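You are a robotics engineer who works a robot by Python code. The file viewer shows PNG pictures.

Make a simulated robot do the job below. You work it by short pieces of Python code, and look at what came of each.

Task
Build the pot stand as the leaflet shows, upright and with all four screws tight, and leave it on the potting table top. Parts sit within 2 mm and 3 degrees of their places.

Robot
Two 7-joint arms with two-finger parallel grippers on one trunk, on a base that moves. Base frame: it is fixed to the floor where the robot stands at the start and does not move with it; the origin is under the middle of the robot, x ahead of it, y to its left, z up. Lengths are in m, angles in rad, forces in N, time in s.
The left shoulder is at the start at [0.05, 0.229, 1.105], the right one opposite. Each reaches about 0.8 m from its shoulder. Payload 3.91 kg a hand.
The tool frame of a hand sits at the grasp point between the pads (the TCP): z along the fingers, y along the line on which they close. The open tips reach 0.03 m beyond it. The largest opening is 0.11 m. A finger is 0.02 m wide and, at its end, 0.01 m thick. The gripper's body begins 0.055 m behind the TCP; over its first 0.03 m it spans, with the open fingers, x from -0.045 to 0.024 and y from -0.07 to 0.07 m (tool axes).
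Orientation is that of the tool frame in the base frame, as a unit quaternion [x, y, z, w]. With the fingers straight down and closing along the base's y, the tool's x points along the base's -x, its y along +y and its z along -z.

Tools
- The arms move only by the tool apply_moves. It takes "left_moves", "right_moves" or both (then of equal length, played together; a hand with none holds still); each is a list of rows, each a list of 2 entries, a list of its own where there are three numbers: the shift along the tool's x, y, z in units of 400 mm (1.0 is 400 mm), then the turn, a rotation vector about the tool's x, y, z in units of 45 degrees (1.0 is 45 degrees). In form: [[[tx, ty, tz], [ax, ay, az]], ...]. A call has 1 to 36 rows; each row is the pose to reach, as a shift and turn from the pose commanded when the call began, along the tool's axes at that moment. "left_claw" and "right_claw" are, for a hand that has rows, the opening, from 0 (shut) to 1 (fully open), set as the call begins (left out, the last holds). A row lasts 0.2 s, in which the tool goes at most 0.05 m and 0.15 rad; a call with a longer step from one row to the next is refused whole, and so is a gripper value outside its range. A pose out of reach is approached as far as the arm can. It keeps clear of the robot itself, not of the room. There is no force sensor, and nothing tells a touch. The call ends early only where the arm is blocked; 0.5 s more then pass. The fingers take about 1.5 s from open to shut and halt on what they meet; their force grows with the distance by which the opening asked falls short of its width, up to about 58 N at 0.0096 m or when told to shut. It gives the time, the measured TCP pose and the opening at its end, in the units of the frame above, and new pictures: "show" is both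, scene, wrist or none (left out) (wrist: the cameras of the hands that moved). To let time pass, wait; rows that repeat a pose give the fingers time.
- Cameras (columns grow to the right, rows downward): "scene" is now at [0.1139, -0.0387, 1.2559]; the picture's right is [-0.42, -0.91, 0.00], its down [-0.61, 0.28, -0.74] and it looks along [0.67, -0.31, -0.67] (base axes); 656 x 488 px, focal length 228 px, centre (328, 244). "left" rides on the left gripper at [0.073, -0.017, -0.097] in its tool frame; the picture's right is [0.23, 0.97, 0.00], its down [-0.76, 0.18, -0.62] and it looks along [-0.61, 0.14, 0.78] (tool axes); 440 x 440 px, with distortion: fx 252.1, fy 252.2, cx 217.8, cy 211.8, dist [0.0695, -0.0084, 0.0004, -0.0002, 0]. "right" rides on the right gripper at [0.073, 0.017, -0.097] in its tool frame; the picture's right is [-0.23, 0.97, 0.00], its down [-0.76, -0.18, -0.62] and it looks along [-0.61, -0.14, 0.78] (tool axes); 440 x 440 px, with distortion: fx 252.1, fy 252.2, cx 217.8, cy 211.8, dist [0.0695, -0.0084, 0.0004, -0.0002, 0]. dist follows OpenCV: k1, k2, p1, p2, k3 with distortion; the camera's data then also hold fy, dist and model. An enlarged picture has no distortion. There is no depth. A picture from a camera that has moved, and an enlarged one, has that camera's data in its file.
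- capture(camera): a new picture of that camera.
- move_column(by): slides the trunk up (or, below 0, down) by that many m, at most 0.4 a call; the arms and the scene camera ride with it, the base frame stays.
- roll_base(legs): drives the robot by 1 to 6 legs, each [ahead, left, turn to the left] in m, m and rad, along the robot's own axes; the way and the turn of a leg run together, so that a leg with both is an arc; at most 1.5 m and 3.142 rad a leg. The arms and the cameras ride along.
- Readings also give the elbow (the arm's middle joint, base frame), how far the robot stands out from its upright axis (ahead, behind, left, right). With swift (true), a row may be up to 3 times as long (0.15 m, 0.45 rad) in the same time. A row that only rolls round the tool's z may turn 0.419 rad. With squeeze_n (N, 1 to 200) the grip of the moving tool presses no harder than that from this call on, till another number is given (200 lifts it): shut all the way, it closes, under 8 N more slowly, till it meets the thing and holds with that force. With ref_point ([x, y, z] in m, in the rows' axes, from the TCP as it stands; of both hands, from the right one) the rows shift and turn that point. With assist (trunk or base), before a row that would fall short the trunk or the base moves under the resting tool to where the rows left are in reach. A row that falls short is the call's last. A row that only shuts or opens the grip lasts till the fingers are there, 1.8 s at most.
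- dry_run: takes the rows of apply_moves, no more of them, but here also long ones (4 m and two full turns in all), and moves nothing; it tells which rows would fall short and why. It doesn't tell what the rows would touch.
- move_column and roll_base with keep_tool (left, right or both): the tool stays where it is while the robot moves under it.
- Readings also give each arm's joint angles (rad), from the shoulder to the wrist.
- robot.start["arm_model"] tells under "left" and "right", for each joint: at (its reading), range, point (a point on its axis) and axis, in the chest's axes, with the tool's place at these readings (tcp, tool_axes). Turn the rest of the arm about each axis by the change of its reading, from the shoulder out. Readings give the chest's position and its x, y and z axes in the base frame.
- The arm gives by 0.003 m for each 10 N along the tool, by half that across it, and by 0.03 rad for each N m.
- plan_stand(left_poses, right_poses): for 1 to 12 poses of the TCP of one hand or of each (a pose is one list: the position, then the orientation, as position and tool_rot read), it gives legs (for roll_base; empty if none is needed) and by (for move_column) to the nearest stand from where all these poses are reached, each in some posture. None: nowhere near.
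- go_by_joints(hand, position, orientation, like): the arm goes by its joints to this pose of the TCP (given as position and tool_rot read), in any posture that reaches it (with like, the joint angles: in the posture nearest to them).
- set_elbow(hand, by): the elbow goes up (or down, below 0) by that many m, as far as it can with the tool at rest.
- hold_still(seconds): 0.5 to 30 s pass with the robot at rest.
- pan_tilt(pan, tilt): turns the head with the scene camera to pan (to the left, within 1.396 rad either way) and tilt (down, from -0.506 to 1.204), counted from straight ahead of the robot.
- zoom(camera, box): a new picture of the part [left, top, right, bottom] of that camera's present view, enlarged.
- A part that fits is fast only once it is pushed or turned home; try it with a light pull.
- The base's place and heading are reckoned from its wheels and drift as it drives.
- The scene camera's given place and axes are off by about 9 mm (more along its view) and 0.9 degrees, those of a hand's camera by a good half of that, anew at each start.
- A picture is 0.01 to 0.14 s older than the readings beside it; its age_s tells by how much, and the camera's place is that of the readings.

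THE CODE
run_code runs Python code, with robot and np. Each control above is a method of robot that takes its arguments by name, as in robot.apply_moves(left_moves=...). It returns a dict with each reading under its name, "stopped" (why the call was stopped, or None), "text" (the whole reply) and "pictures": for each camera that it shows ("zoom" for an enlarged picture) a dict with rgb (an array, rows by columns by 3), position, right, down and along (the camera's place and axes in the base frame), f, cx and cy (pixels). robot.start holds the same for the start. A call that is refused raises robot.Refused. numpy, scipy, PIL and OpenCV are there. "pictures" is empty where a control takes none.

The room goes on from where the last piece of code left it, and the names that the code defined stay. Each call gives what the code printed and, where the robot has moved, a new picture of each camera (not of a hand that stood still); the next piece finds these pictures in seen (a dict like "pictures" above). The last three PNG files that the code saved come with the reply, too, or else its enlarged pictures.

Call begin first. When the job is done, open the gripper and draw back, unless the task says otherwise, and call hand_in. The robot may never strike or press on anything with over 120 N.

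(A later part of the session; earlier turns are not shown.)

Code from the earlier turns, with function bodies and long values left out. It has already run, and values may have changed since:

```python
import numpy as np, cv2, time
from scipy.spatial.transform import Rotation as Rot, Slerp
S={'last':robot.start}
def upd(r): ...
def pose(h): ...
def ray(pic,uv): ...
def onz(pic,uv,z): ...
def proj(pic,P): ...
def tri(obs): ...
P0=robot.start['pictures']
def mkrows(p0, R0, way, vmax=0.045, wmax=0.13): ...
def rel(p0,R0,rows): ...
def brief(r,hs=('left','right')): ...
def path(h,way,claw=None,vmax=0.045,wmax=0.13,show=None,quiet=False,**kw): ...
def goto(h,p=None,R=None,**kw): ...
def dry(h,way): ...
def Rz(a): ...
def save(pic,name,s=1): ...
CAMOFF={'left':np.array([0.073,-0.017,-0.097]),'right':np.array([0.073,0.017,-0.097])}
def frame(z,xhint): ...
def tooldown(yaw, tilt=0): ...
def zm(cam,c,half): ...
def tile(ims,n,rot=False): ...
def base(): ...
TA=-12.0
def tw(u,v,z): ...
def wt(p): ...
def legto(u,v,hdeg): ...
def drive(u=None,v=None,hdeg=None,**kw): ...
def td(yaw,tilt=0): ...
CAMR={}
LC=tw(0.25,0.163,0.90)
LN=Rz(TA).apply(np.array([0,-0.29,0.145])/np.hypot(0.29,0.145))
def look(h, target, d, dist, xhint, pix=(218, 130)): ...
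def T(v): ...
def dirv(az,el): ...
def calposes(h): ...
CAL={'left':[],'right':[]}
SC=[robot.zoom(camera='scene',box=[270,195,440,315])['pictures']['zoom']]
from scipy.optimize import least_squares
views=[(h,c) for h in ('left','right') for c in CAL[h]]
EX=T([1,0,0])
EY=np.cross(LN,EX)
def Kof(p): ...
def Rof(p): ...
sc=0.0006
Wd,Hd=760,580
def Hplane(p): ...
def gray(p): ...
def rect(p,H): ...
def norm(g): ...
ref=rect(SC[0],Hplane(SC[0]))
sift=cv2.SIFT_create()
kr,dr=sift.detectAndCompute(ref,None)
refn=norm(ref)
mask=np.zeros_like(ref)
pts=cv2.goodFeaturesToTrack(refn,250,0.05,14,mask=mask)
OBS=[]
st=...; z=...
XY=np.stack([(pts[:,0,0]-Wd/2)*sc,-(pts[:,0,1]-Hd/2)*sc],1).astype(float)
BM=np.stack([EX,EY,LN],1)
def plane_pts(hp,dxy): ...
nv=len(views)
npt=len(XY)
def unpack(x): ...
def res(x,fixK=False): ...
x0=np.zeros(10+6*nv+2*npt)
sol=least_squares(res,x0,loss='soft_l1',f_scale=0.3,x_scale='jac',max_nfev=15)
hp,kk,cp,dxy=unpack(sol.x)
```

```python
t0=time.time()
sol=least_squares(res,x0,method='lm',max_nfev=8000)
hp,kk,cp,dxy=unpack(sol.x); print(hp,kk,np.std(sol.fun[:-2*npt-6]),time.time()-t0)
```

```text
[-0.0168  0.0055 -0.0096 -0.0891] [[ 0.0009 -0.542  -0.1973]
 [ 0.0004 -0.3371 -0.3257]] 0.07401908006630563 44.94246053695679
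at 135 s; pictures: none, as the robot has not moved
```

```python
X3=plane_pts(hp,dxy*1e-3)
def pnp(z,X,uv):
    def f(x):
        q=(Rof(z)*Rot.from_rotvec(x[:3])).inv().apply(X-z['position']-x[3:])
        return (q[:,:2]/q[:,2:]*z['f']+[z['cx']-0.5,z['cy']-0.5]-uv).ravel()
    s=least_squares(f,np.zeros(6),method='lm'); return z['position']+s.x[3:],Rof(z)*Rot.from_rotvec(s.x[:3]),np.std(s.fun)
TRUE=[pnp(c['z'],X3[idx],uv) for (h,c),(idx,uv) in zip(views,OBS)]
print(np.array([t[2] for t in TRUE]))
AM=robot.start['arm_model']
def fk(h,q,chest=np.zeros(3),Rc=Rot.identity(),full=False):
    m=AM[h];R=Rot.identity();t=np.zeros(3);P=[];A=[]
    for i in range(7):
        a=np.array(m['axis'][i]);a=a/np.linalg.norm(a);pt=np.array(m['point'][i])
        P.append(R.apply(pt)+t);A.append(R.apply(a))
        Ri=Rot.from_rotvec(a*(q[i]-m['at'][i]))
        t=t+R.apply(pt-Ri.apply(pt));R=R*Ri
    p=R.apply(m['tcp'])+t;Rt=R*Rot.from_matrix(np.array(m['tool_axes']).T)
    if full: return Rc.apply(p)+chest,Rc*Rt,Rc.apply(P)+chest,Rc.apply(A)
    return Rc.apply(p)+chest,Rc*Rt
def source(name):
    out=[]
    for h in ('left','right'):
        prev=None
        for c in CAL[h]:
            if name=='read': out.append((c['p'],Rot.from_quat(c['q'])))
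            elif name=='pic':
                R=Rof(c['z'])*CAMR[h].inv(); out.append((c['z']['position']-R.apply(CAMOFF[h]),R))
            elif name=='fk': out.append(fk(h,c['j'],np.array(c['chest']),base()[1]))
            elif name=='cmd':
                if prev is None: cur=(c['p'],Rot.from_quat(c['q']))
                else:
                    Rm=Rot.from_quat(prev['q']); dp=Rm.inv().apply(c['cmd'][0]-prev['p']); dR=Rm.inv()*c['cmd'][1]
                    cur=(cur[0]+cur[1].apply(dp),cur[1]*dR)
                out.append(cur); prev=c
    return out
def handeye(src,sep=False):
    def f(x,pr=False):
        out=[]
        for (h,c),(p,R),(C,Rc,_) in zip(views,src,TRUE):
            k=0 if h=='left' else 6
            g=x[19:25] if (sep and h=='right') else x[12:18]
            G=Rot.from_rotvec(g[:3]); Cw=G.apply(C-LC)*(1+x[18])+LC+g[3:]; Rw=G*Rc
            Rt=Rw*(CAMR[h]*Rot.from_rotvec(x[k:k+3])).inv(); pt=Cw-Rt.apply(CAMOFF[h]+x[k+3:k+6])
            out.append(np.r_[(pt-p)*1e3,(Rt*R.inv()).as_rotvec()*1e3*0.4])
        return np.array(out) if pr else np.r_[np.ravel(out),x[19:]*1e-3]
    s=least_squares(f,np.zeros(25),method='lm'); return s.x,f(s.x,True)
HE={}
for n in ('read','pic','fk','cmd'):
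    x,e=handeye(source(n),sep=(n=='cmd')); HE[n]=(x,e)
    print(n,'pos rms mm',e[:,:3].std(0),'rot mrad',e[:,3:].std(0)/0.4); print('  L',x[:6]*1e3,'R',x[6:12]*1e3,'s',x[18])
```

```text
[0.0535 0.0968 0.0625 0.0563 0.0733 0.0591 0.0694 0.0584 0.0943 0.0679 0.1023 0.0669 0.0599 0.0678 0.0889 0.0655 0.0769 0.0777 0.1091 0.0736 0.0674
 0.0819 0.0886]
read pos rms mm [0.4425 0.5198 0.5892] rot mrad [0.9226 0.8258 0.9856]
  L [ 7.2037 -3.6435  2.2558 -3.8484  2.1054 11.1093] R [ 0.7218  1.3288  5.9477 -3.8593 -4.9439  3.4854] s -0.017338115408822862
pic pos rms mm [0.7475 0.7732 0.6522] rot mrad [1.0462 0.7337 0.7343]
  L [ 3.5015 -2.1517  2.1462 -3.9018  2.7636  9.1921] R [ 1.6383  1.231   6.0428 -2.2281 -5.4881  2.4853] s -0.012608200396557244
fk pos rms mm [0.511  0.4888 0.7126] rot mrad [0.8291 0.955  1.0334]
  L [ 7.933  -2.9387  1.9394 -3.4999  1.788   9.0296] R [ 1.9901  1.9589  5.846  -3.0161 -4.4508  2.1764] s -0.013121858005287628
cmd pos rms mm [0.5731 0.4326 0.4217] rot mrad [2.5928 6.1308 4.4864]
  L [ 8.9362 -3.4041  4.2951 -4.0189  1.5287  8.776 ] R [ 1.7788  5.4288 10.1996 -2.9785 -5.4525  2.6675] s -0.012682375858124326
at 135 s; pictures: none, as the robot has not moved
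```

```python
def claw(h,c,wait=1,**kw):
    r=upd(robot.apply_moves(**{h+'_moves':[[[0,0,0],[0,0,0]]]*wait,h+'_claw':c},**kw)); return r
MX={'left':(HE['read'][0][:6]+HE['fk'][0][:6])/2,'right':(HE['read'][0][6:12]+HE['fk'][0][6:12])/2}
def camtool(h): return CAMOFF[h]+MX[h][3:],CAMR[h]*Rot.from_rotvec(MX[h][:3])
def toolpic(h,z):
    C,R=camtool(h);M=R.as_matrix();d=dict(z);d.update(position=C,right=M[:,0],down=M[:,1],along=M[:,2],cx=z['cx']-0.5,cy=z['cy']-0.5);return d
FG={'left':[],'right':[]}
for h in ('left','right'):
    ims=[]
    for c in (1,0.6,0.2):
        r=claw(h,c); r=upd(robot.hold_still(seconds=0.5)); w=r[h+'_grip_width']
        for s in (-1,1):
            pic=toolpic(h,P0[h]); ctr=proj(pic,[0,s*w/2,0.028])
            z=zm(h,[int(ctr[0]),int(ctr[1])],37); tp=toolpic(h,z); im=z['rgb'].copy()
            for x in (-0.01,0.01):
                uv=proj(tp,[x,s*w/2,0.03]); cv2.drawMarker(im,(int(round(uv[0])),int(round(uv[1]))),(255,0,0),cv2.MARKER_CROSS,14,1)
            ims.append(im); FG[h].append((w,s,z))
        print(h,w)
    claw(h,1)
    save(tile(ims[0::2]+ims[1::2],3),h+'.png')
```

```text
left 0.1098
left 0.0664
left 0.0222
right 0.1101
right 0.0658
right 0.0218
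at 146 s; pictures: scene, left.png, right.png
```

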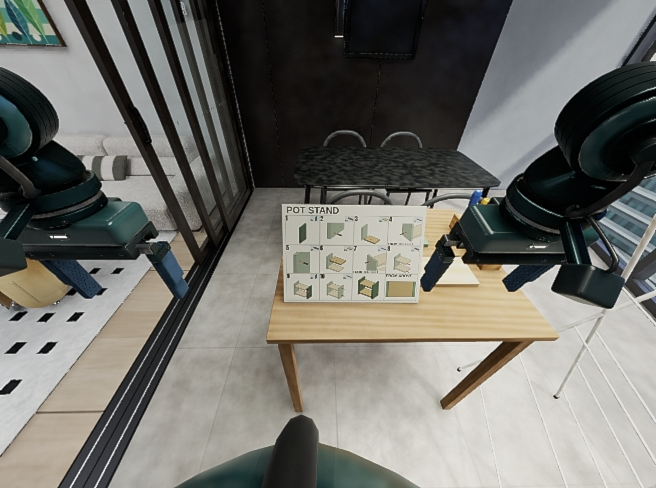

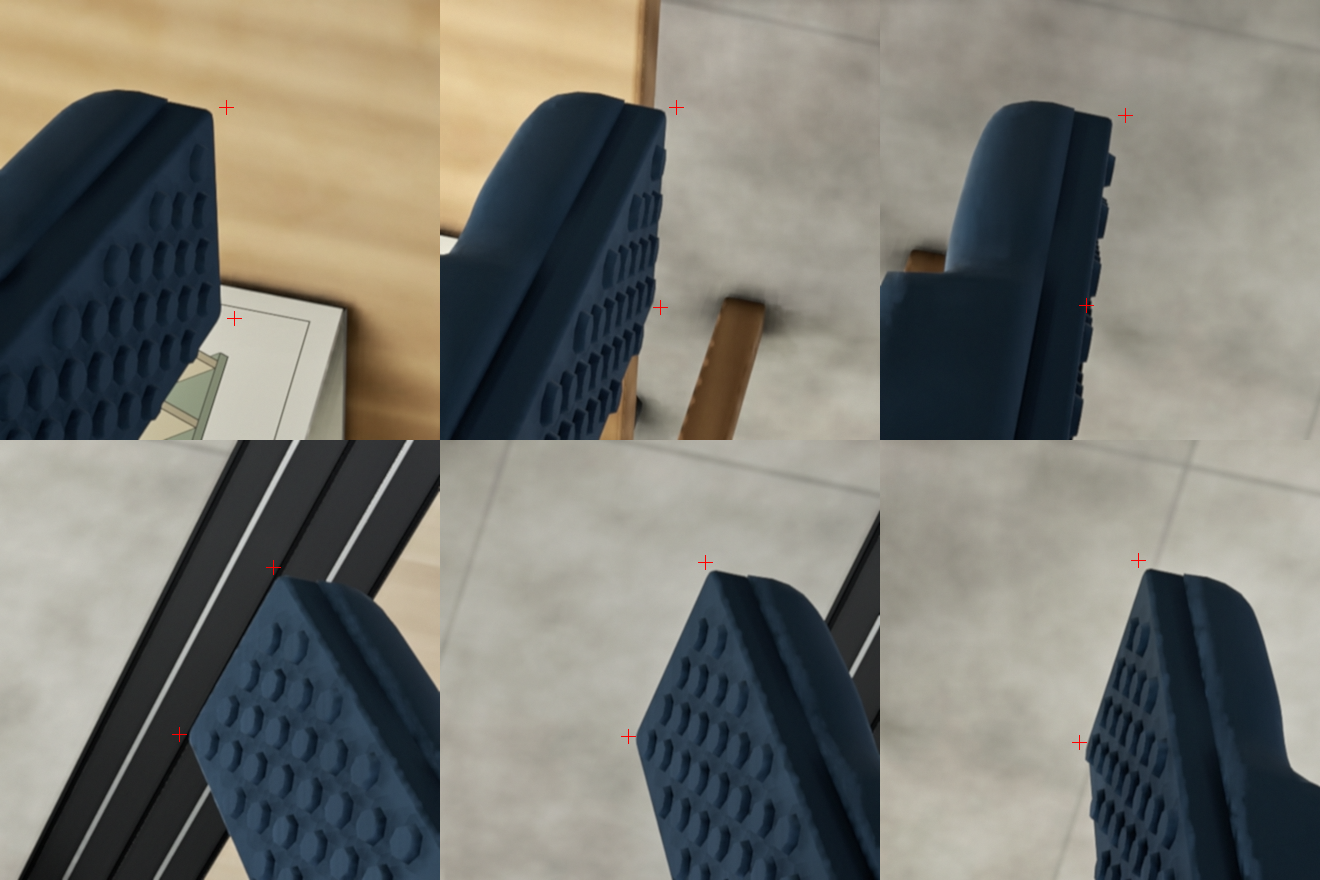

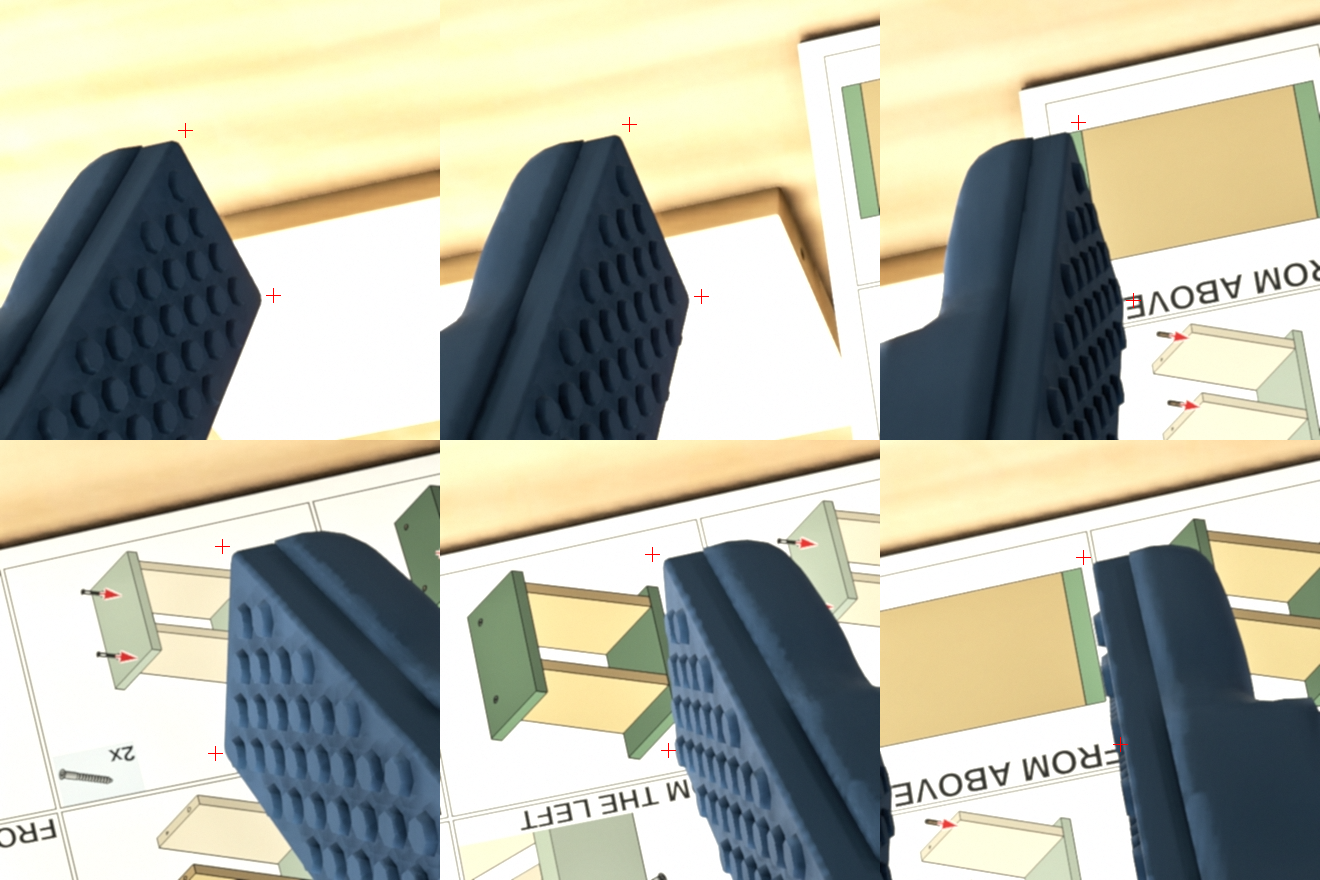

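```python
E=[HE[n][1] for n in ('read','pic','fk')]
print(np.corrcoef([e[:,:3].ravel() for e in E])); print(np.corrcoef([e[:,3:].ravel() for e in E]))
def avgpose(ps,w):
    w=np.array(w)/sum(w); return sum(p*k for (p,R),k in zip(ps,w)),Rot.concatenate([R for p,R in ps]).mean(w)
W3=[0.4,0.25,0.35]
src=[avgpose(t,W3) for t in zip(source('read'),source('pic'),source('fk'))]
x,e=handeye(src); print(e[:,:3].std(0),e[:,3:].std(0)/0.4,x[:12]*1e3,x[18])
print(e[:11].mean(0),e[11:].mean(0))
XH=x
G=Rot.from_rotvec(x[12:15]); XW=G.apply(X3-LC)*(1+x[18])+LC+x[15:18]
# scene camera
uv=cv2.perspectiveTransform(pts.astype(np.float64),Hplane(SC[0]))[:,0]
used=np.unique(np.concatenate([o[0] for o in OBS]))
C,Rc,e_=pnp(SC[0],XW[used],uv[used]); SX=(Rof(SC[0]).inv().apply(C-SC[0]['position']),Rof(SC[0]).inv()*Rc)
print(SX[0]*1e3,SX[1].as_rotvec()*1e3,e_)
```

```text
[[1.     0.0859 0.0017]
 [0.0859 1.     0.006 ]
 [0.0017 0.006  1.    ]]
[[1.     0.028  0.037 ]
 [0.028  1.     0.0607]
 [0.037  0.0607 1.    ]]
[0.2847 0.3619 0.4021] [0.6204 0.475  0.5642] [ 6.5335 -3.0244  2.1175 -3.7408  2.1591  9.9037  1.3951  1.5247  5.9358 -3.1562 -4.9072  2.7786] -0.014682738300902026
[-0.1162  0.0337 -0.0065  0.0059 -0.0174 -0.0097] [ 0.1065 -0.0309  0.006  -0.0035  0.0135  0.0104]
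[ 9.0835 -7.8409  0.0138] [  0.4774  16.1718 -12.0677] 0.11990100322053024
at 146 s; pictures: none, as the robot has not moved
```

```python
MX={'left':XH[:6].copy(),'right':XH[6:12].copy()}
def chestR(r): return Rot.from_matrix(np.array(r['chest axes']).T)
def est(h,pic=None):
    r=S['last']
    ps=[(np.array(r[h+'_position']),Rot.from_quat(r[h+'_tool_rot'])),fk(h,r[h+'_joint angles'],np.array(r['chest position']),chestR(r))]; w=[0.42,0.33]
    if pic is not None:
        R=Rof(pic)*CAMR[h].inv(); ps.append((pic['position']-R.apply(CAMOFF[h]),R)); w.append(0.25)
    return avgpose(ps,w)
def fix(cam,pic):
    d=dict(pic)
    if cam=='scene':
        C=pic['position']+Rof(pic).apply(SX[0]); M=(Rof(pic)*SX[1]).as_matrix()
    else:
        p,R=est(cam,pic); c,Rc=camtool(cam); C=p+R.apply(c); M=(R*Rc).as_matrix(); d['tcp']=(p,R)
    d.update(position=C,right=M[:,0],down=M[:,1],along=M[:,2],cx=pic['cx']-0.5,cy=pic['cy']-0.5,cam=cam)
    return d
def cap(cam): return fix(cam,robot.capture(camera=cam)['pictures'][cam])
def zat(cam,X,half=37,base_pic=None):
    # zoom about a world point (or a pixel)
    if len(X)==3:
        bp=base_pic or cap(cam); c=proj(bp,X)
    else: c=X
    W_,H_=(656,488) if cam=='scene' else (440,440)
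    hx=half*W_/H_
    c=[min(max(c[0],hx),W_-hx),min(max(c[1],half),H_-half)]
    return fix(cam,robot.zoom(camera=cam,box=[float(c[0]-hx),float(c[1]-half),float(c[0]+hx),float(c[1]+half)])['pictures']['zoom'])
def settle(t=0.5): return upd(robot.hold_still(seconds=t))
print(chestR(S['last']).as_euler('xyz'),S['last']['robot x, y, heading'])
r=drive(0.17,-0.33); r=drive(0.28,-0.27)
r=upd(robot.pan_tilt(pan=-0.3,tilt=0.8))
print(wt(r['right_elbow']))
```

```text
[0.     0.     1.3489] [0.4446, -1.0141, 1.35]
base [ 0.1706 -0.3322  0.    ] 89.06282344509572 None [0.376, 0.295, 0.566, 0.55]
base [ 0.2797 -0.2678  0.    ] 89.29200656314805 None [0.375, 0.295, 0.566, 0.551]
[ 0.769  -0.1039  1.3542]
at 150 s; pictures: scene, right, left
```

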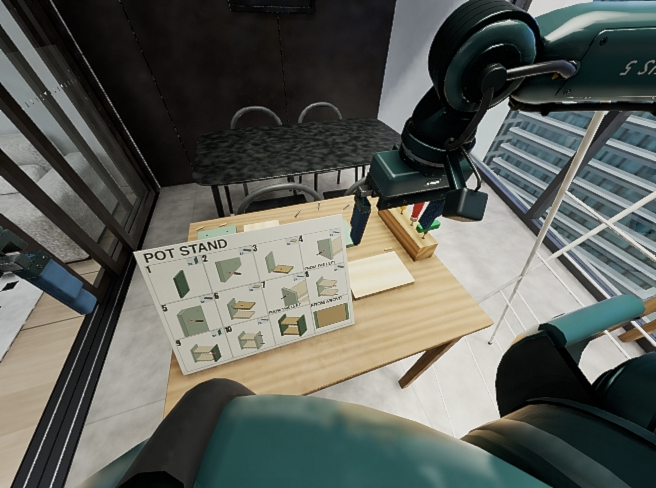

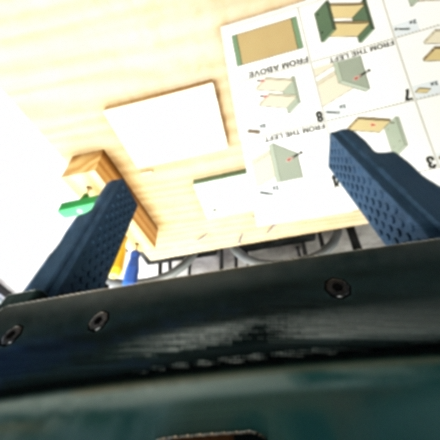

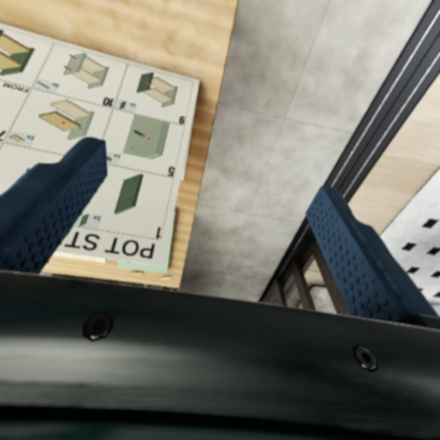

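```python
def view(h,box=(60,0,380,290)):
    return fix(h,robot.zoom(camera=h,box=list(box))['pictures']['zoom'])
V=[]
for p,R in [(tw(0.60,0.20,1.02),td(90,0)),(tw(0.64,0.12,0.92),td(95,15)),(tw(0.68,0.20,0.98),td(130,10))]:
    r=goto('right',p,R); print(wt(r['right_elbow'])); settle()
    V.append(view('right'))
save(tile(V,3),'a.png')
```

```text
right [ 1.005  -0.449   1.0204] [-0.629  0.777 -0.001 -0.001] w 0.1102 q [1.988, 0.963, -2.173, 1.719, -1.368, 1.292, -2.498]
[ 0.7555 -0.0428  1.2905]
right [ 1.0289 -0.5336  0.919 ] [-0.657  0.742  0.087  0.098] w 0.1102 q [1.735, 1.374, -2.183, 2.08, -1.962, 0.96, -2.41]
[ 0.811  -0.1451  1.2232]
right [ 1.0589 -0.4977  0.9537] [ 0.777 -0.621 -0.081 -0.071] w 0.1102 q [1.798, 1.316, -2.112, 1.878, -1.655, 1.035, -3.012]
[ 0.8049 -0.1258  1.2354]
at 156 s; pictures: scene, right, a.png
```

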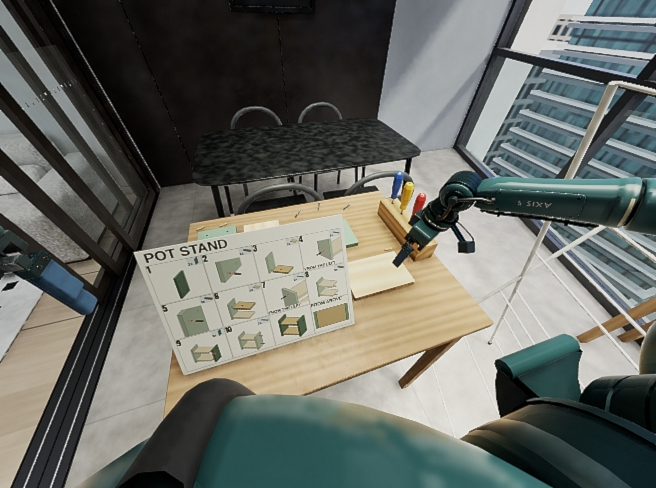

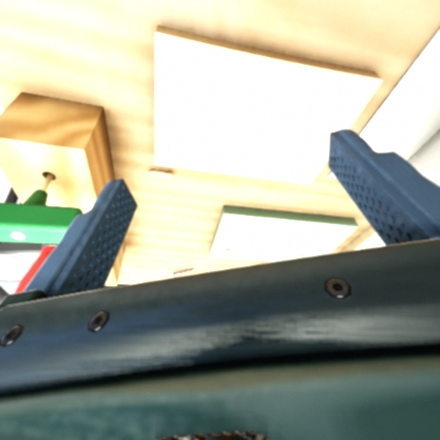

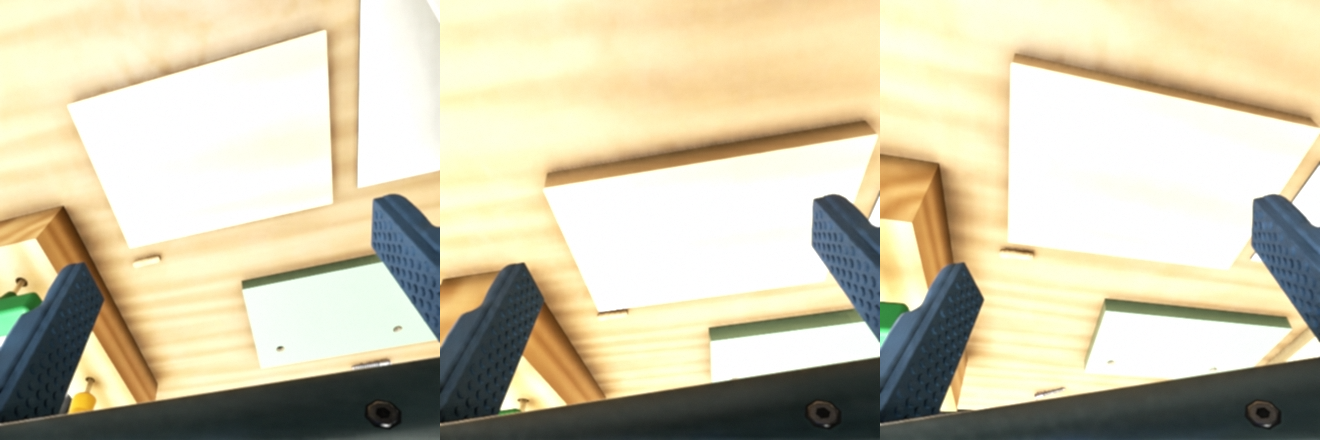

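```python
def path(h,way,claw=None,vmax=0.045,wmax=0.13,show=None,quiet=False,check=True,start=None,hold=0,**kw):
    p0,R0=start or est(h)
    rows=mkrows(p0,R0,way,vmax,wmax); rows+=rows[-1:]*hold
    if check:
        k=int(np.ceil(len(rows)/36)); sub=rows[k-1::k]
        if sub[-1] is not rows[-1]: sub=sub[:35]+[rows[-1]]
        if max((R0.inv()*R).magnitude() for p,R in sub)<3.1 or True:
            t=robot.dry_run(**{h+'_moves':rel(p0,R0,sub)})['text']
            if 'every row is in reach' not in t: raise RuntimeError(t)
    i=0;r=None
    while i<len(rows):
        j=i
        while j<len(rows) and j-i<36 and (R0.inv()*rows[j][1]).magnitude()<2.9: j+=1
        a={h+'_moves':rel(p0,R0,rows[i:j])}
        if claw is not None and i==0: a[h+'_claw']=claw
        if show and j==len(rows): a['show']=show
        r=upd(robot.apply_moves(**a,**kw))
        extra=[l for l in r['text'].split('\n') if 'short' in l or 'stopped' in l or 'blocked' in l]
        if r['stopped'] or extra:
            brief(r,(h,)); raise RuntimeError(str(r['stopped'])+' '.join(extra))
        p0,R0=rows[j-1]; i=j
    if not quiet: st(h)
    return r
def st(h):
    r=S['last'];p,R=est(h)
    print(h,'uvz',wt(p),'z',T_inv(R.apply([0,0,1])).round(3),'y',T_inv(R.apply([0,1,0])).round(3),'w',r[h+'_grip_width'],'q',np.round(r[h+'_joint angles'],2),'elb',wt(r[h+'_elbow']).round(2))
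def T_inv(v): return Rz(-TA).apply(v)
def goto(h,p=None,R=None,**kw):
    p0,R0=est(h)
    return path(h,[(p0 if p is None else p, R0 if R is None else R)],**kw)
def move(h,d,rv=None,**kw):
    # shift in table axes, optional turn (rotation vector in table axes, rad) about the TCP
    p0,R0=est(h)
    return path(h,[(p0+T(d),R0 if rv is None else Rot.from_rotvec(T(rv))*R0)],**kw)
print(r['text'])
for nm,obs in [('c1',[(0,(67,103)),(1,(104,187)),(2,(130,63))]),('c2',[(0,(326,30)),(1,(436,134)),(2,(438,127))]),('c3',[(0,(333,203)),(2,(354,268))]),('c4',[(0,(129,247)),(1,(158,312)),(2,(128,242))]),('c1b',[(1,(107,174)),(2,(135,54))]),('dowel',[(0,(146,261)),(2,(138,251))])]:
    X,e=tri([(V[i],uv) for i,uv in obs]); print(nm,wt(X),e)
r=goto('right',tw(0.58,0.20,1.02),td(90,5))
r=drive(0.22,-0.27); st('right')
```

```text
time: 155.7
left_position: [0.4266, -0.465, 1.1509]
left_tool_rot: [-0.626, 0.78, -0.003, 0.001]
left_grip_width: 0.1099
left_joint angles: [2.276, 1.129, -1.915, 2.236, -1.152, 1.63, -2.07]
left_elbow: [0.1406, -0.5617, 1.3194]
right_position: [1.0589, -0.4977, 0.9537]
right_tool_rot: [0.777, -0.621, -0.081, -0.071]
right_grip_width: 0.1102
right_joint angles: [1.798, 1.316, -2.112, 1.878, -1.655, 1.035, -3.012]
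right_elbow: [1.1392, -0.8104, 1.2354]
right hand out of reach, approached as far as the arm can: row 3 (row 3: joint 7 at its end (1 is at the shoulder); short by 0.005 m and 0.035 rad)
right joints allow a turn about the tool's z of: [5.934, 0.0]
trunk travel left (down, up): [-0.443, 0.06]
robot x, y, heading: [0.5961, -0.8401, 1.35]
stands out: [0.476, 0.295, 0.566, 0.59]
chest position: [0.5958, -0.8396, 1.224]
chest axes: [[0.2207, 0.9753, 0.0001], [-0.9753, 0.2207, 0.0001], [0.0, -0.0001, 1.0]]
head pan, tilt: [-0.3, 0.801]
c1 [0.7093 0.1499 0.7975] [0.0008, 0.0003, 0.001]
c2 [0.5103 0.1508 0.7952] [0.0009, 0.0009, 0.0009]
c3 [0.5095 0.2754 0.8028] [0.0023, 0.0023]
c4 [0.7092 0.2776 0.8004] [0.0005, 0.0006, 0.0003]
c1b [0.7087 0.1499 0.7835] [0.0001, 0.0001]
dowel [0.7032 0.3053 0.7814] [0.0016, 0.0016]
right uvz [0.5821 0.1996 1.0197] z [-0.003  0.083 -0.997] y [-1.     0.004  0.004] w 0.1102 q [ 1.87  1.01 -2.    1.8  -1.51  1.3  -2.4 ] elb [ 0.77 -0.05  1.27]
base [ 0.2385 -0.2706  0.    ] 89.17741500412188 stopped in leg 1: the robot was blocked (the scanner: something stands in the base's way); the commanded pose is now the measured one [0.511, 0.295, 0.566, 0.552]
right uvz [0.5365 0.1984 1.0209] z [-0.005  0.083 -0.997] y [-1.    -0.001  0.004] w 0.1102 q [ 1.87  1.01 -2.    1.8  -1.51  1.3  -2.4 ] elb [ 0.72 -0.05  1.27]
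at 162 s; pictures: scene, right, left
```

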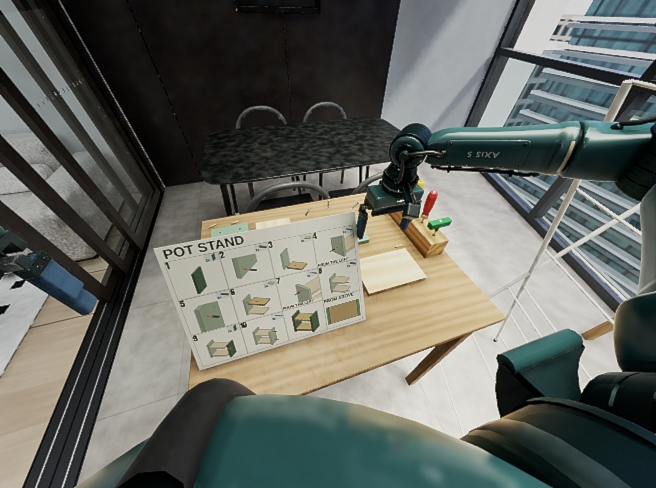

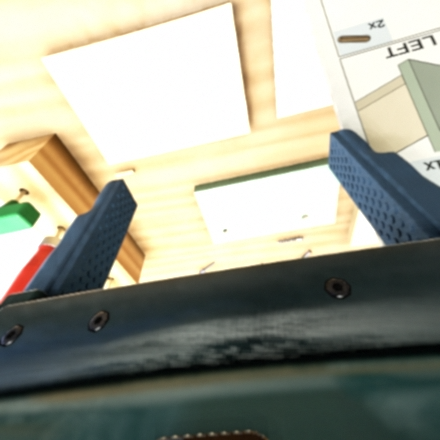

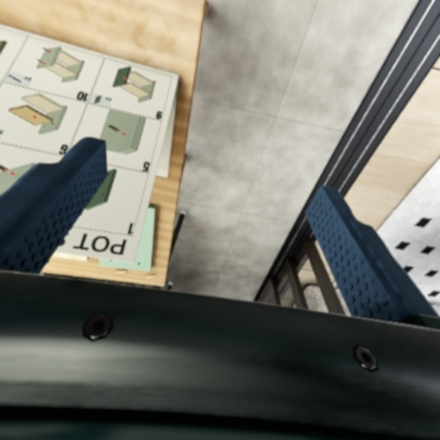

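```python
Pb=cap('scene'); Pr=cap('right')
zb=zat('scene',[365,225],30)
r=move('right',[0.07,-0.01,0.0]); settle()
V2=[view('right')]
save(tile([V[0],V2[0]],2),'a.png'); save(zb,'b.png')
print(wt(onz(V[0],(358,187),0.784)),wt(onz(V[0],(333,203),0.799)),wt(onz(V[0],(360,10),0.784)),wt(onz(V[0],(326,30),0.799)))
```

```text
right uvz [0.6059 0.1877 1.0219] z [-0.007  0.085 -0.996] y [-1.    -0.002  0.006] w 0.1102 q [ 1.87  1.17 -1.99  1.76 -1.52  1.33 -2.59] elb [ 0.75 -0.09  1.26]
[0.4829 0.2759 0.784 ] [0.5098 0.2792 0.799 ] [0.4827 0.1452 0.784 ] [0.5104 0.1501 0.799 ]
at 163 s; pictures: scene, right, a.png, b.png
```

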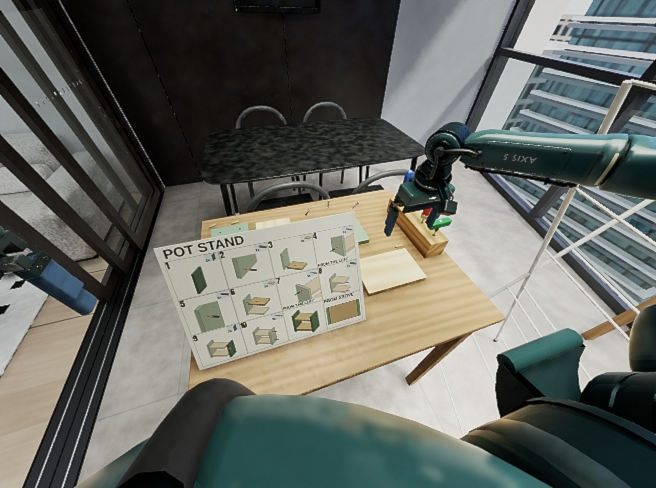

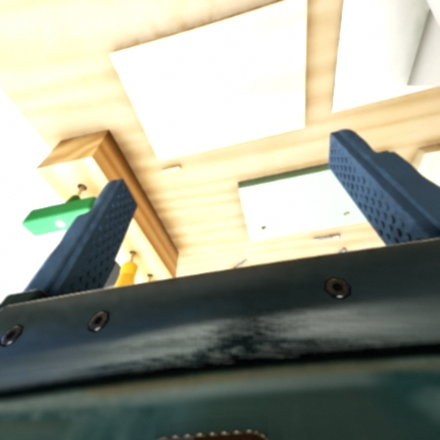

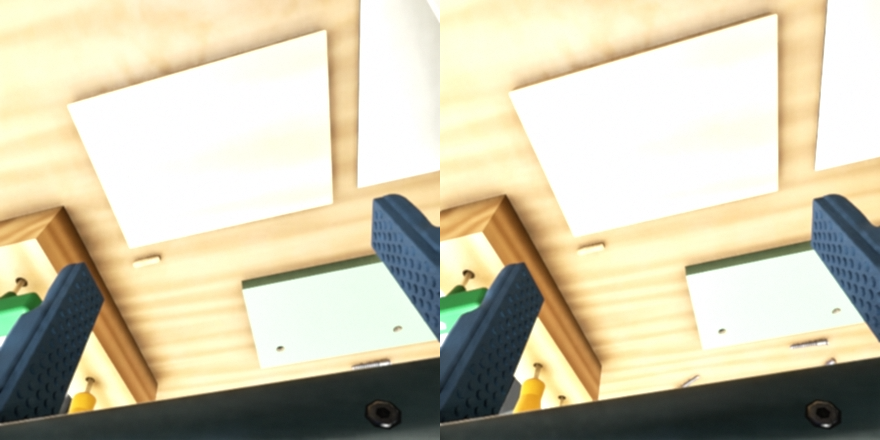

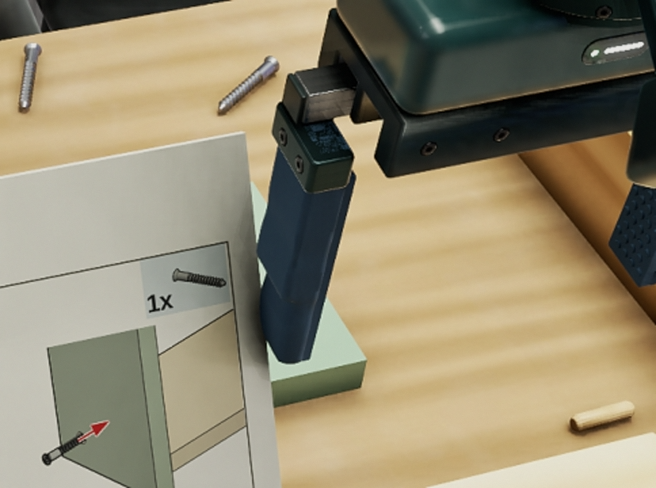

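```python
print(wt(onz(V2[0],(375,170),0.784)),wt(onz(V2[0],(338,190),0.799)),wt(onz(V2[0],(387,5),0.784)),wt(onz(V2[0],(337,14),0.799)))
print(wt(onz(V2[0],(70,92),0.799)),wt(onz(V2[0],(135,236),0.799)))
ZT=0.782
Ps=cap('scene')
za=zat('scene',[200,365],25);zb=zat('scene',[365,320],25);zc=zat('scene',[155,247],25);zd=zat('scene',[353,213],25)
save(tile([za,zb,zc,zd],2),'a.png')
```

```text
[0.4715 0.2754 0.784 ] [0.5094 0.2789 0.799 ] [0.4714 0.1551 0.784 ] [0.51  0.15  0.799]
[0.7076 0.1501 0.799 ] [0.7077 0.279  0.799 ]
at 163 s; pictures: a.png
```

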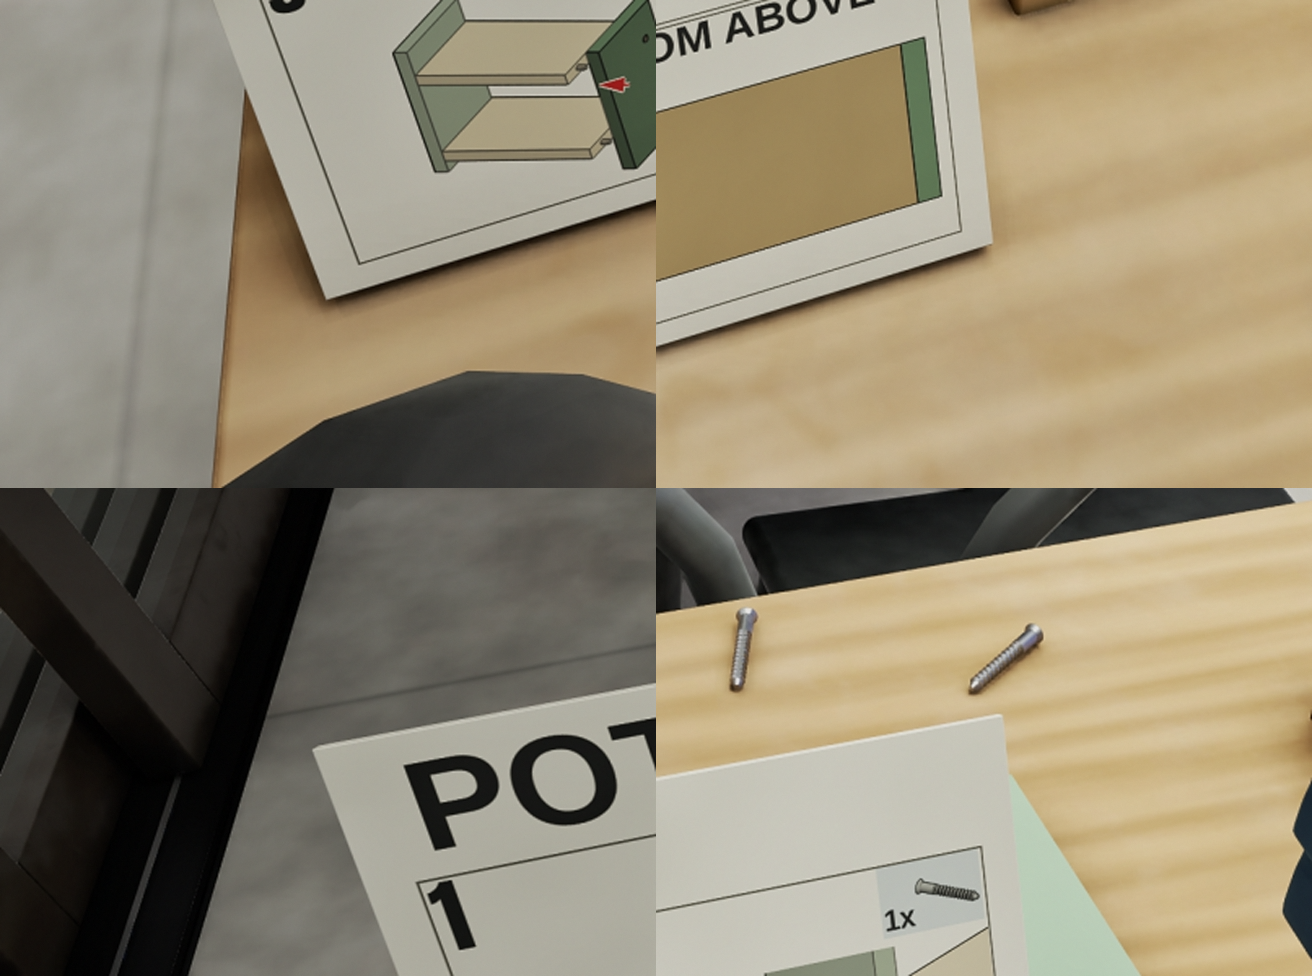

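```python
from scipy.ndimage import map_coordinates
CORN=np.array([[i,j,k] for i in(-1,1) for j in(-1,1) for k in(-1,1)],float)
def box_edges(c,R,dims):
    # list of (A,B,n1,n2)
    out=[];M=R.as_matrix()
    for ax in range(3):
        o=[a for a in range(3) if a!=ax]
        for s1 in(-1,1):
            for s2 in(-1,1):
                m=c+M[:,o[0]]*s1*dims[o[0]]/2+M[:,o[1]]*s2*dims[o[1]]/2
                out.append((m-M[:,ax]*dims[ax]/2,m+M[:,ax]*dims[ax]/2,M[:,o[0]]*s1,M[:,o[1]]*s2))
    return out
def pj(pic,P):
    if pic.get('dist') is not None: return np.atleast_2d(proj(pic,P))
    P=np.atleast_2d(P)-pic['position']; d=P@pic['along']
    return np.stack([P@pic['right']/d*pic['f']+pic['cx'],P@pic['down']/d*pic['f']+pic['cy']],1)
def fingermask(pic):
    if pic.get('cam')=='scene': return np.zeros(pic['rgb'].shape[:2],bool)
    if '_m' not in pic:
        im=pic['rgb'].astype(int); m=((im[...,2]>im[...,0]+12)&(im[...,2]>=im[...,1]))
        m=cv2.morphologyEx(m.astype(np.uint8),cv2.MORPH_OPEN,np.ones((5,5),np.uint8))
        pic['_m']=cv2.dilate(m,np.ones((11,11),np.uint8))>0
    return pic['_m']
def find_edges(pic,edges,rng,step=7,thr=4):
    if '_f' not in pic: pic['_f']=cv2.GaussianBlur(pic['rgb'].astype(np.float32),(0,0),0.8)
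    im=pic['_f'];H_,W_=im.shape[:2];out=[];fm=fingermask(pic)
    for ei,e in enumerate(edges):
        A,B=e[0],e[1];v=pic['position']-(A+B)/2;v/=np.linalg.norm(v)
        if len(e)>2:
            d1,d2=v@e[2],v@e[3]
            if max(d1,d2)<0.04: continue
        ts=np.linspace(0.03,0.97,400);P=A+np.outer(ts,B-A)
        ok=(P-pic['position'])@pic['along']>0.03
        if ok.sum()<3: continue
        ts=ts[ok];uv=pj(pic,P[ok]);t=uv[-1]-uv[0]
        if np.linalg.norm(t)<6: continue
        t/=np.linalg.norm(t);n=np.array([-t[1],t[0]]);last=None
        for tt,q in zip(ts,uv):
            if not(rng+3<q[0]<W_-rng-4 and rng+3<q[1]<H_-rng-4): continue
            if last is not None and np.linalg.norm(q-last)<step: continue
            last=q
            if fm[int(q[1]),int(q[0])]: continue
            s=np.arange(-rng-1,rng+1.01,0.5)
            g=q+s[:,None,None]*n+np.arange(-2,3)[None,:,None]*t
            pr=np.stack([map_coordinates(im[...,c],[g[...,1],g[...,0]],order=1).mean(1) for c in range(3)],1)
            gr=np.linalg.norm(pr[2:]-pr[:-2],axis=1);s2=s[1:-1]
            k=np.argmax(gr*(1-0.4*(s2/(rng+1))**2))
            if gr[k]<thr or k in(0,len(gr)-1): continue
            den=gr[k-1]-2*gr[k]+gr[k+1];off=0.25*(gr[k-1]-gr[k+1])/den if den<0 else 0
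            out.append((ei,tt,q+n*(s2[k]+np.clip(off,-.5,.5)),n))
    return out
def fit(model,x0,pics,rngs=(8,5,3,2),prior=None,thr=4):
    x=np.array(x0,float)
    for rng in rngs:
        ob=[find_edges(p,model(x),rng,thr=thr) for p in pics]
        ob=[(p,np.array([o[0] for o in O]),np.array([o[1] for o in O]),np.array([o[2] for o in O]),np.array([o[3] for o in O])) for p,O in zip(pics,ob) if O]
        def f(x):
            E=model(x);A=np.array([e[0] for e in E]);B=np.array([e[1] for e in E]);out=[]
            for p,ei,tt,q,n in ob: out.append(((pj(p,A[ei]+(B[ei]-A[ei])*tt[:,None])-q)*n).sum(1))
            if prior is not None: out.append((x-np.array(x0))/np.array(prior))
            return np.concatenate(out)
        s=least_squares(f,x,loss='cauchy',f_scale=max(0.6,rng/4),x_scale=1e-3);x=s.x
    print('n',len(s.fun),'med px',np.median(np.abs(s.fun)).round(2))
    return x
def draw(pic,edges=(),points=(),s=1,col=(255,0,0),im=None):
    if im is None: im=cv2.resize(pic['rgb'],None,fx=s,fy=s,interpolation=cv2.INTER_CUBIC) if s!=1 else pic['rgb'].copy()
    for e in edges:
        A,B=e[0],e[1];v=pic['position']-(A+B)/2
        if len(e)>2 and max(v@e[2],v@e[3])<0: continue
        P=A+np.outer(np.linspace(0,1,60),B-A);P=P[(P-pic['position'])@pic['along']>0.02]
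        if len(P)==0: continue
        for q in (pj(pic,P)+0.5)*s-0.5:
            if np.abs(q).max()<5000: cv2.circle(im,(int(round(q[0])),int(round(q[1]))),0,col,-1)
    for P in points:
        q=(pj(pic,P)[0]+0.5)*s-0.5
        if np.abs(q).max()<5000: cv2.drawMarker(im,(int(round(q[0])),int(round(q[1]))),col,cv2.MARKER_CROSS,11,1)
    return im
m=lambda x:box_edges(tw(x[0],x[1],x[2]-x[6]/2),Rz(TA+np.degrees(x[3])),x[4:7])
x=fit(m,[0.6095,0.2145,0.799,0,0.199,0.129,0.016],V+V2);print(x)
save(tile([draw(p,m(x)) for p in V+V2],2),'a.png',1.3)
print('leaflet BL',wt(onz(za,(327,298),0.786)),'BR',wt(onz(zb,(336,243),0.786)))
print('near edge',wt(onz(za,(244,95),ZT)),wt(onz(za,(213,480),ZT)),'left edge',wt(onz(zd,(10,122),ZT)),wt(onz(zd,(600,17),ZT)))
print('far right',wt(onz(Ps,(505,319),ZT)),'right edge',wt(onz(Ps,(300,393),ZT)),'nl',wt(onz(Ps,(202,219),ZT)),'fl',wt(onz(Ps,(384,185),ZT)))
```

```text
n 550 med px 0.16
[0.61   0.2148 0.7983 0.0004 0.2002 0.1306 0.0168]
leaflet BL [0.0503 0.0856 0.786 ] BR [0.4701 0.083  0.786 ]
near edge [0.0261 0.1432 0.782 ] [0.0266 0.055  0.782 ] left edge [0.5129 0.6576 0.782 ] [0.814  0.6605 0.782 ]
far right [ 0.845  -0.0315  0.782 ] right edge [ 0.2612 -0.0287  0.782 ] nl [0.0253 0.6662 0.782 ] fl [0.8487 0.69   0.782 ]
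at 163 s; pictures: a.png
```

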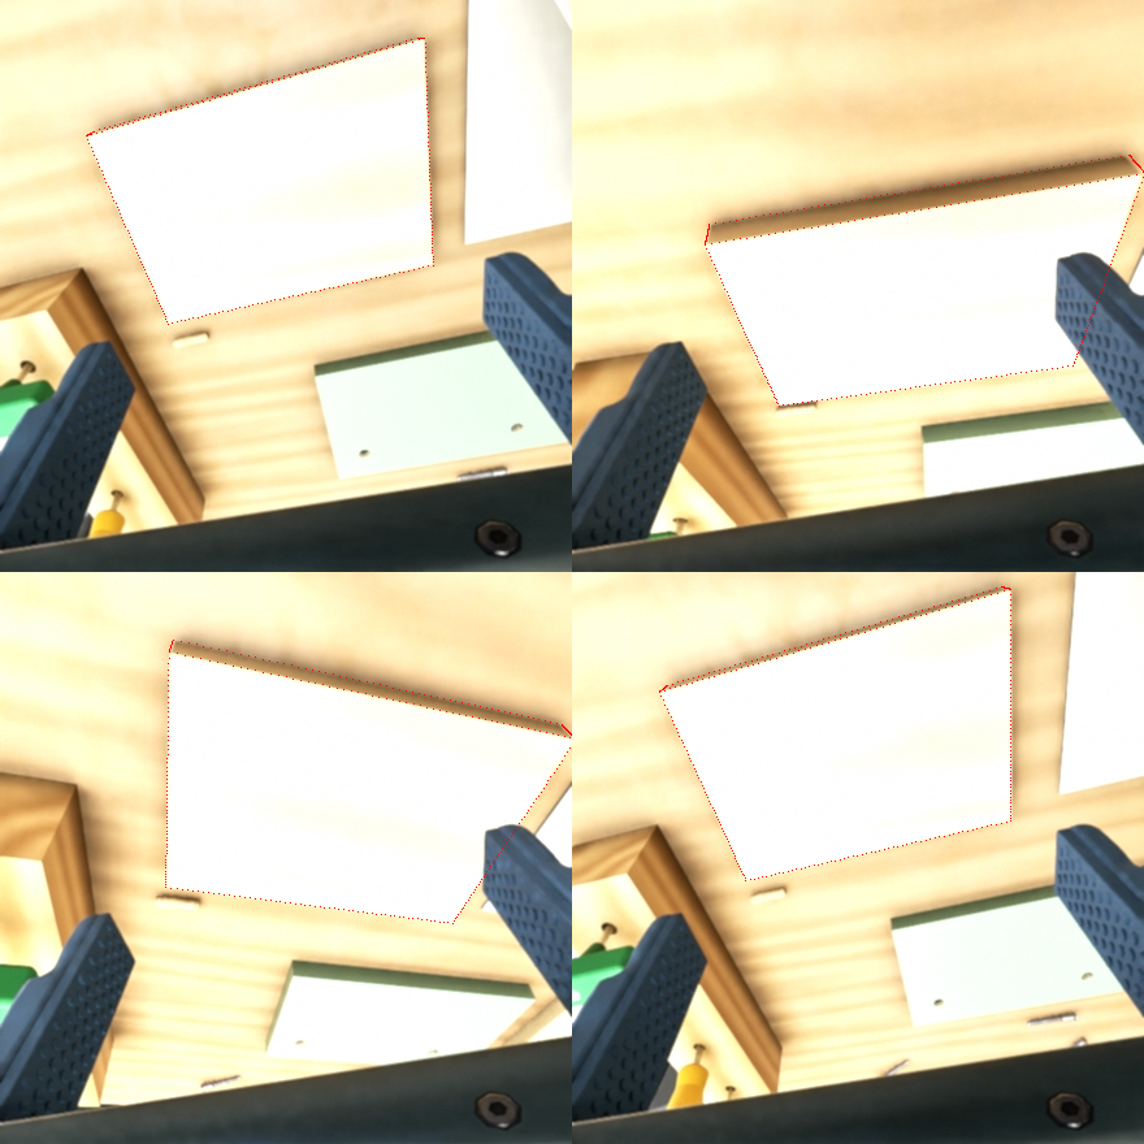

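```python
from scipy.spatial import cKDTree
TO=tw(0.026,-0.030,0)
def seg(a,b,d=0.005):
    a,b=np.array(a,float),np.array(b,float); return a+np.outer(np.linspace(0,1,int(np.linalg.norm(b-a)/d)+2),b-a)
def quad(a,b,c,d=0.006):
    a,b,c=map(np.array,(a,b,c)); return np.concatenate([seg(p,p+c-a,d) for p in seg(a,b,d)])
def boxpts(lo,hi,d=0.006):
    g=np.stack(np.meshgrid(*[np.linspace(l,h,int((h-l)/d)+2) for l,h in zip(lo,hi)],indexing='ij'),-1)
    m=np.zeros(g.shape[:3],bool); m[[0,-1]]=1;m[:,[0,-1]]=1;m[:,:,[0,-1]]=1
    return g[m]
for nm,a in [('TL',(zc,(314,261))),('TR',(zd,(345,227)))]:
    o,d=ray(*a); o=wt(o); d=T_inv(d); u=0.0243 if nm=='TL' else 0.444
    print(nm,o+d*(u-o[0])/d[0])
zr=zat('scene',[425,225],32)
print('rack bottom',wt(onz(V[0],(63,207),ZT)),wt(onz(V[0],(157,387),ZT)),wt(tri([(V[0],(38,237)),(V[2],(40,222))])[0]))
print('T',wt(tri([(V2[0],(28,278)),(V[0],(20,283))])[0]))
save(zr,'a.png'); save(tile([V2[0],V[2]],2),'b.png',1.5)
```

```text
TL [0.0243 0.2669 1.0444]
TR [0.444  0.2616 1.047 ]
rack bottom [0.7356 0.2602 0.782 ] [0.7366 0.5386 0.782 ] [0.7301 0.257  0.8519]
T [0.7499 0.2811 0.8785]
at 163 s; pictures: a.png, b.png
```

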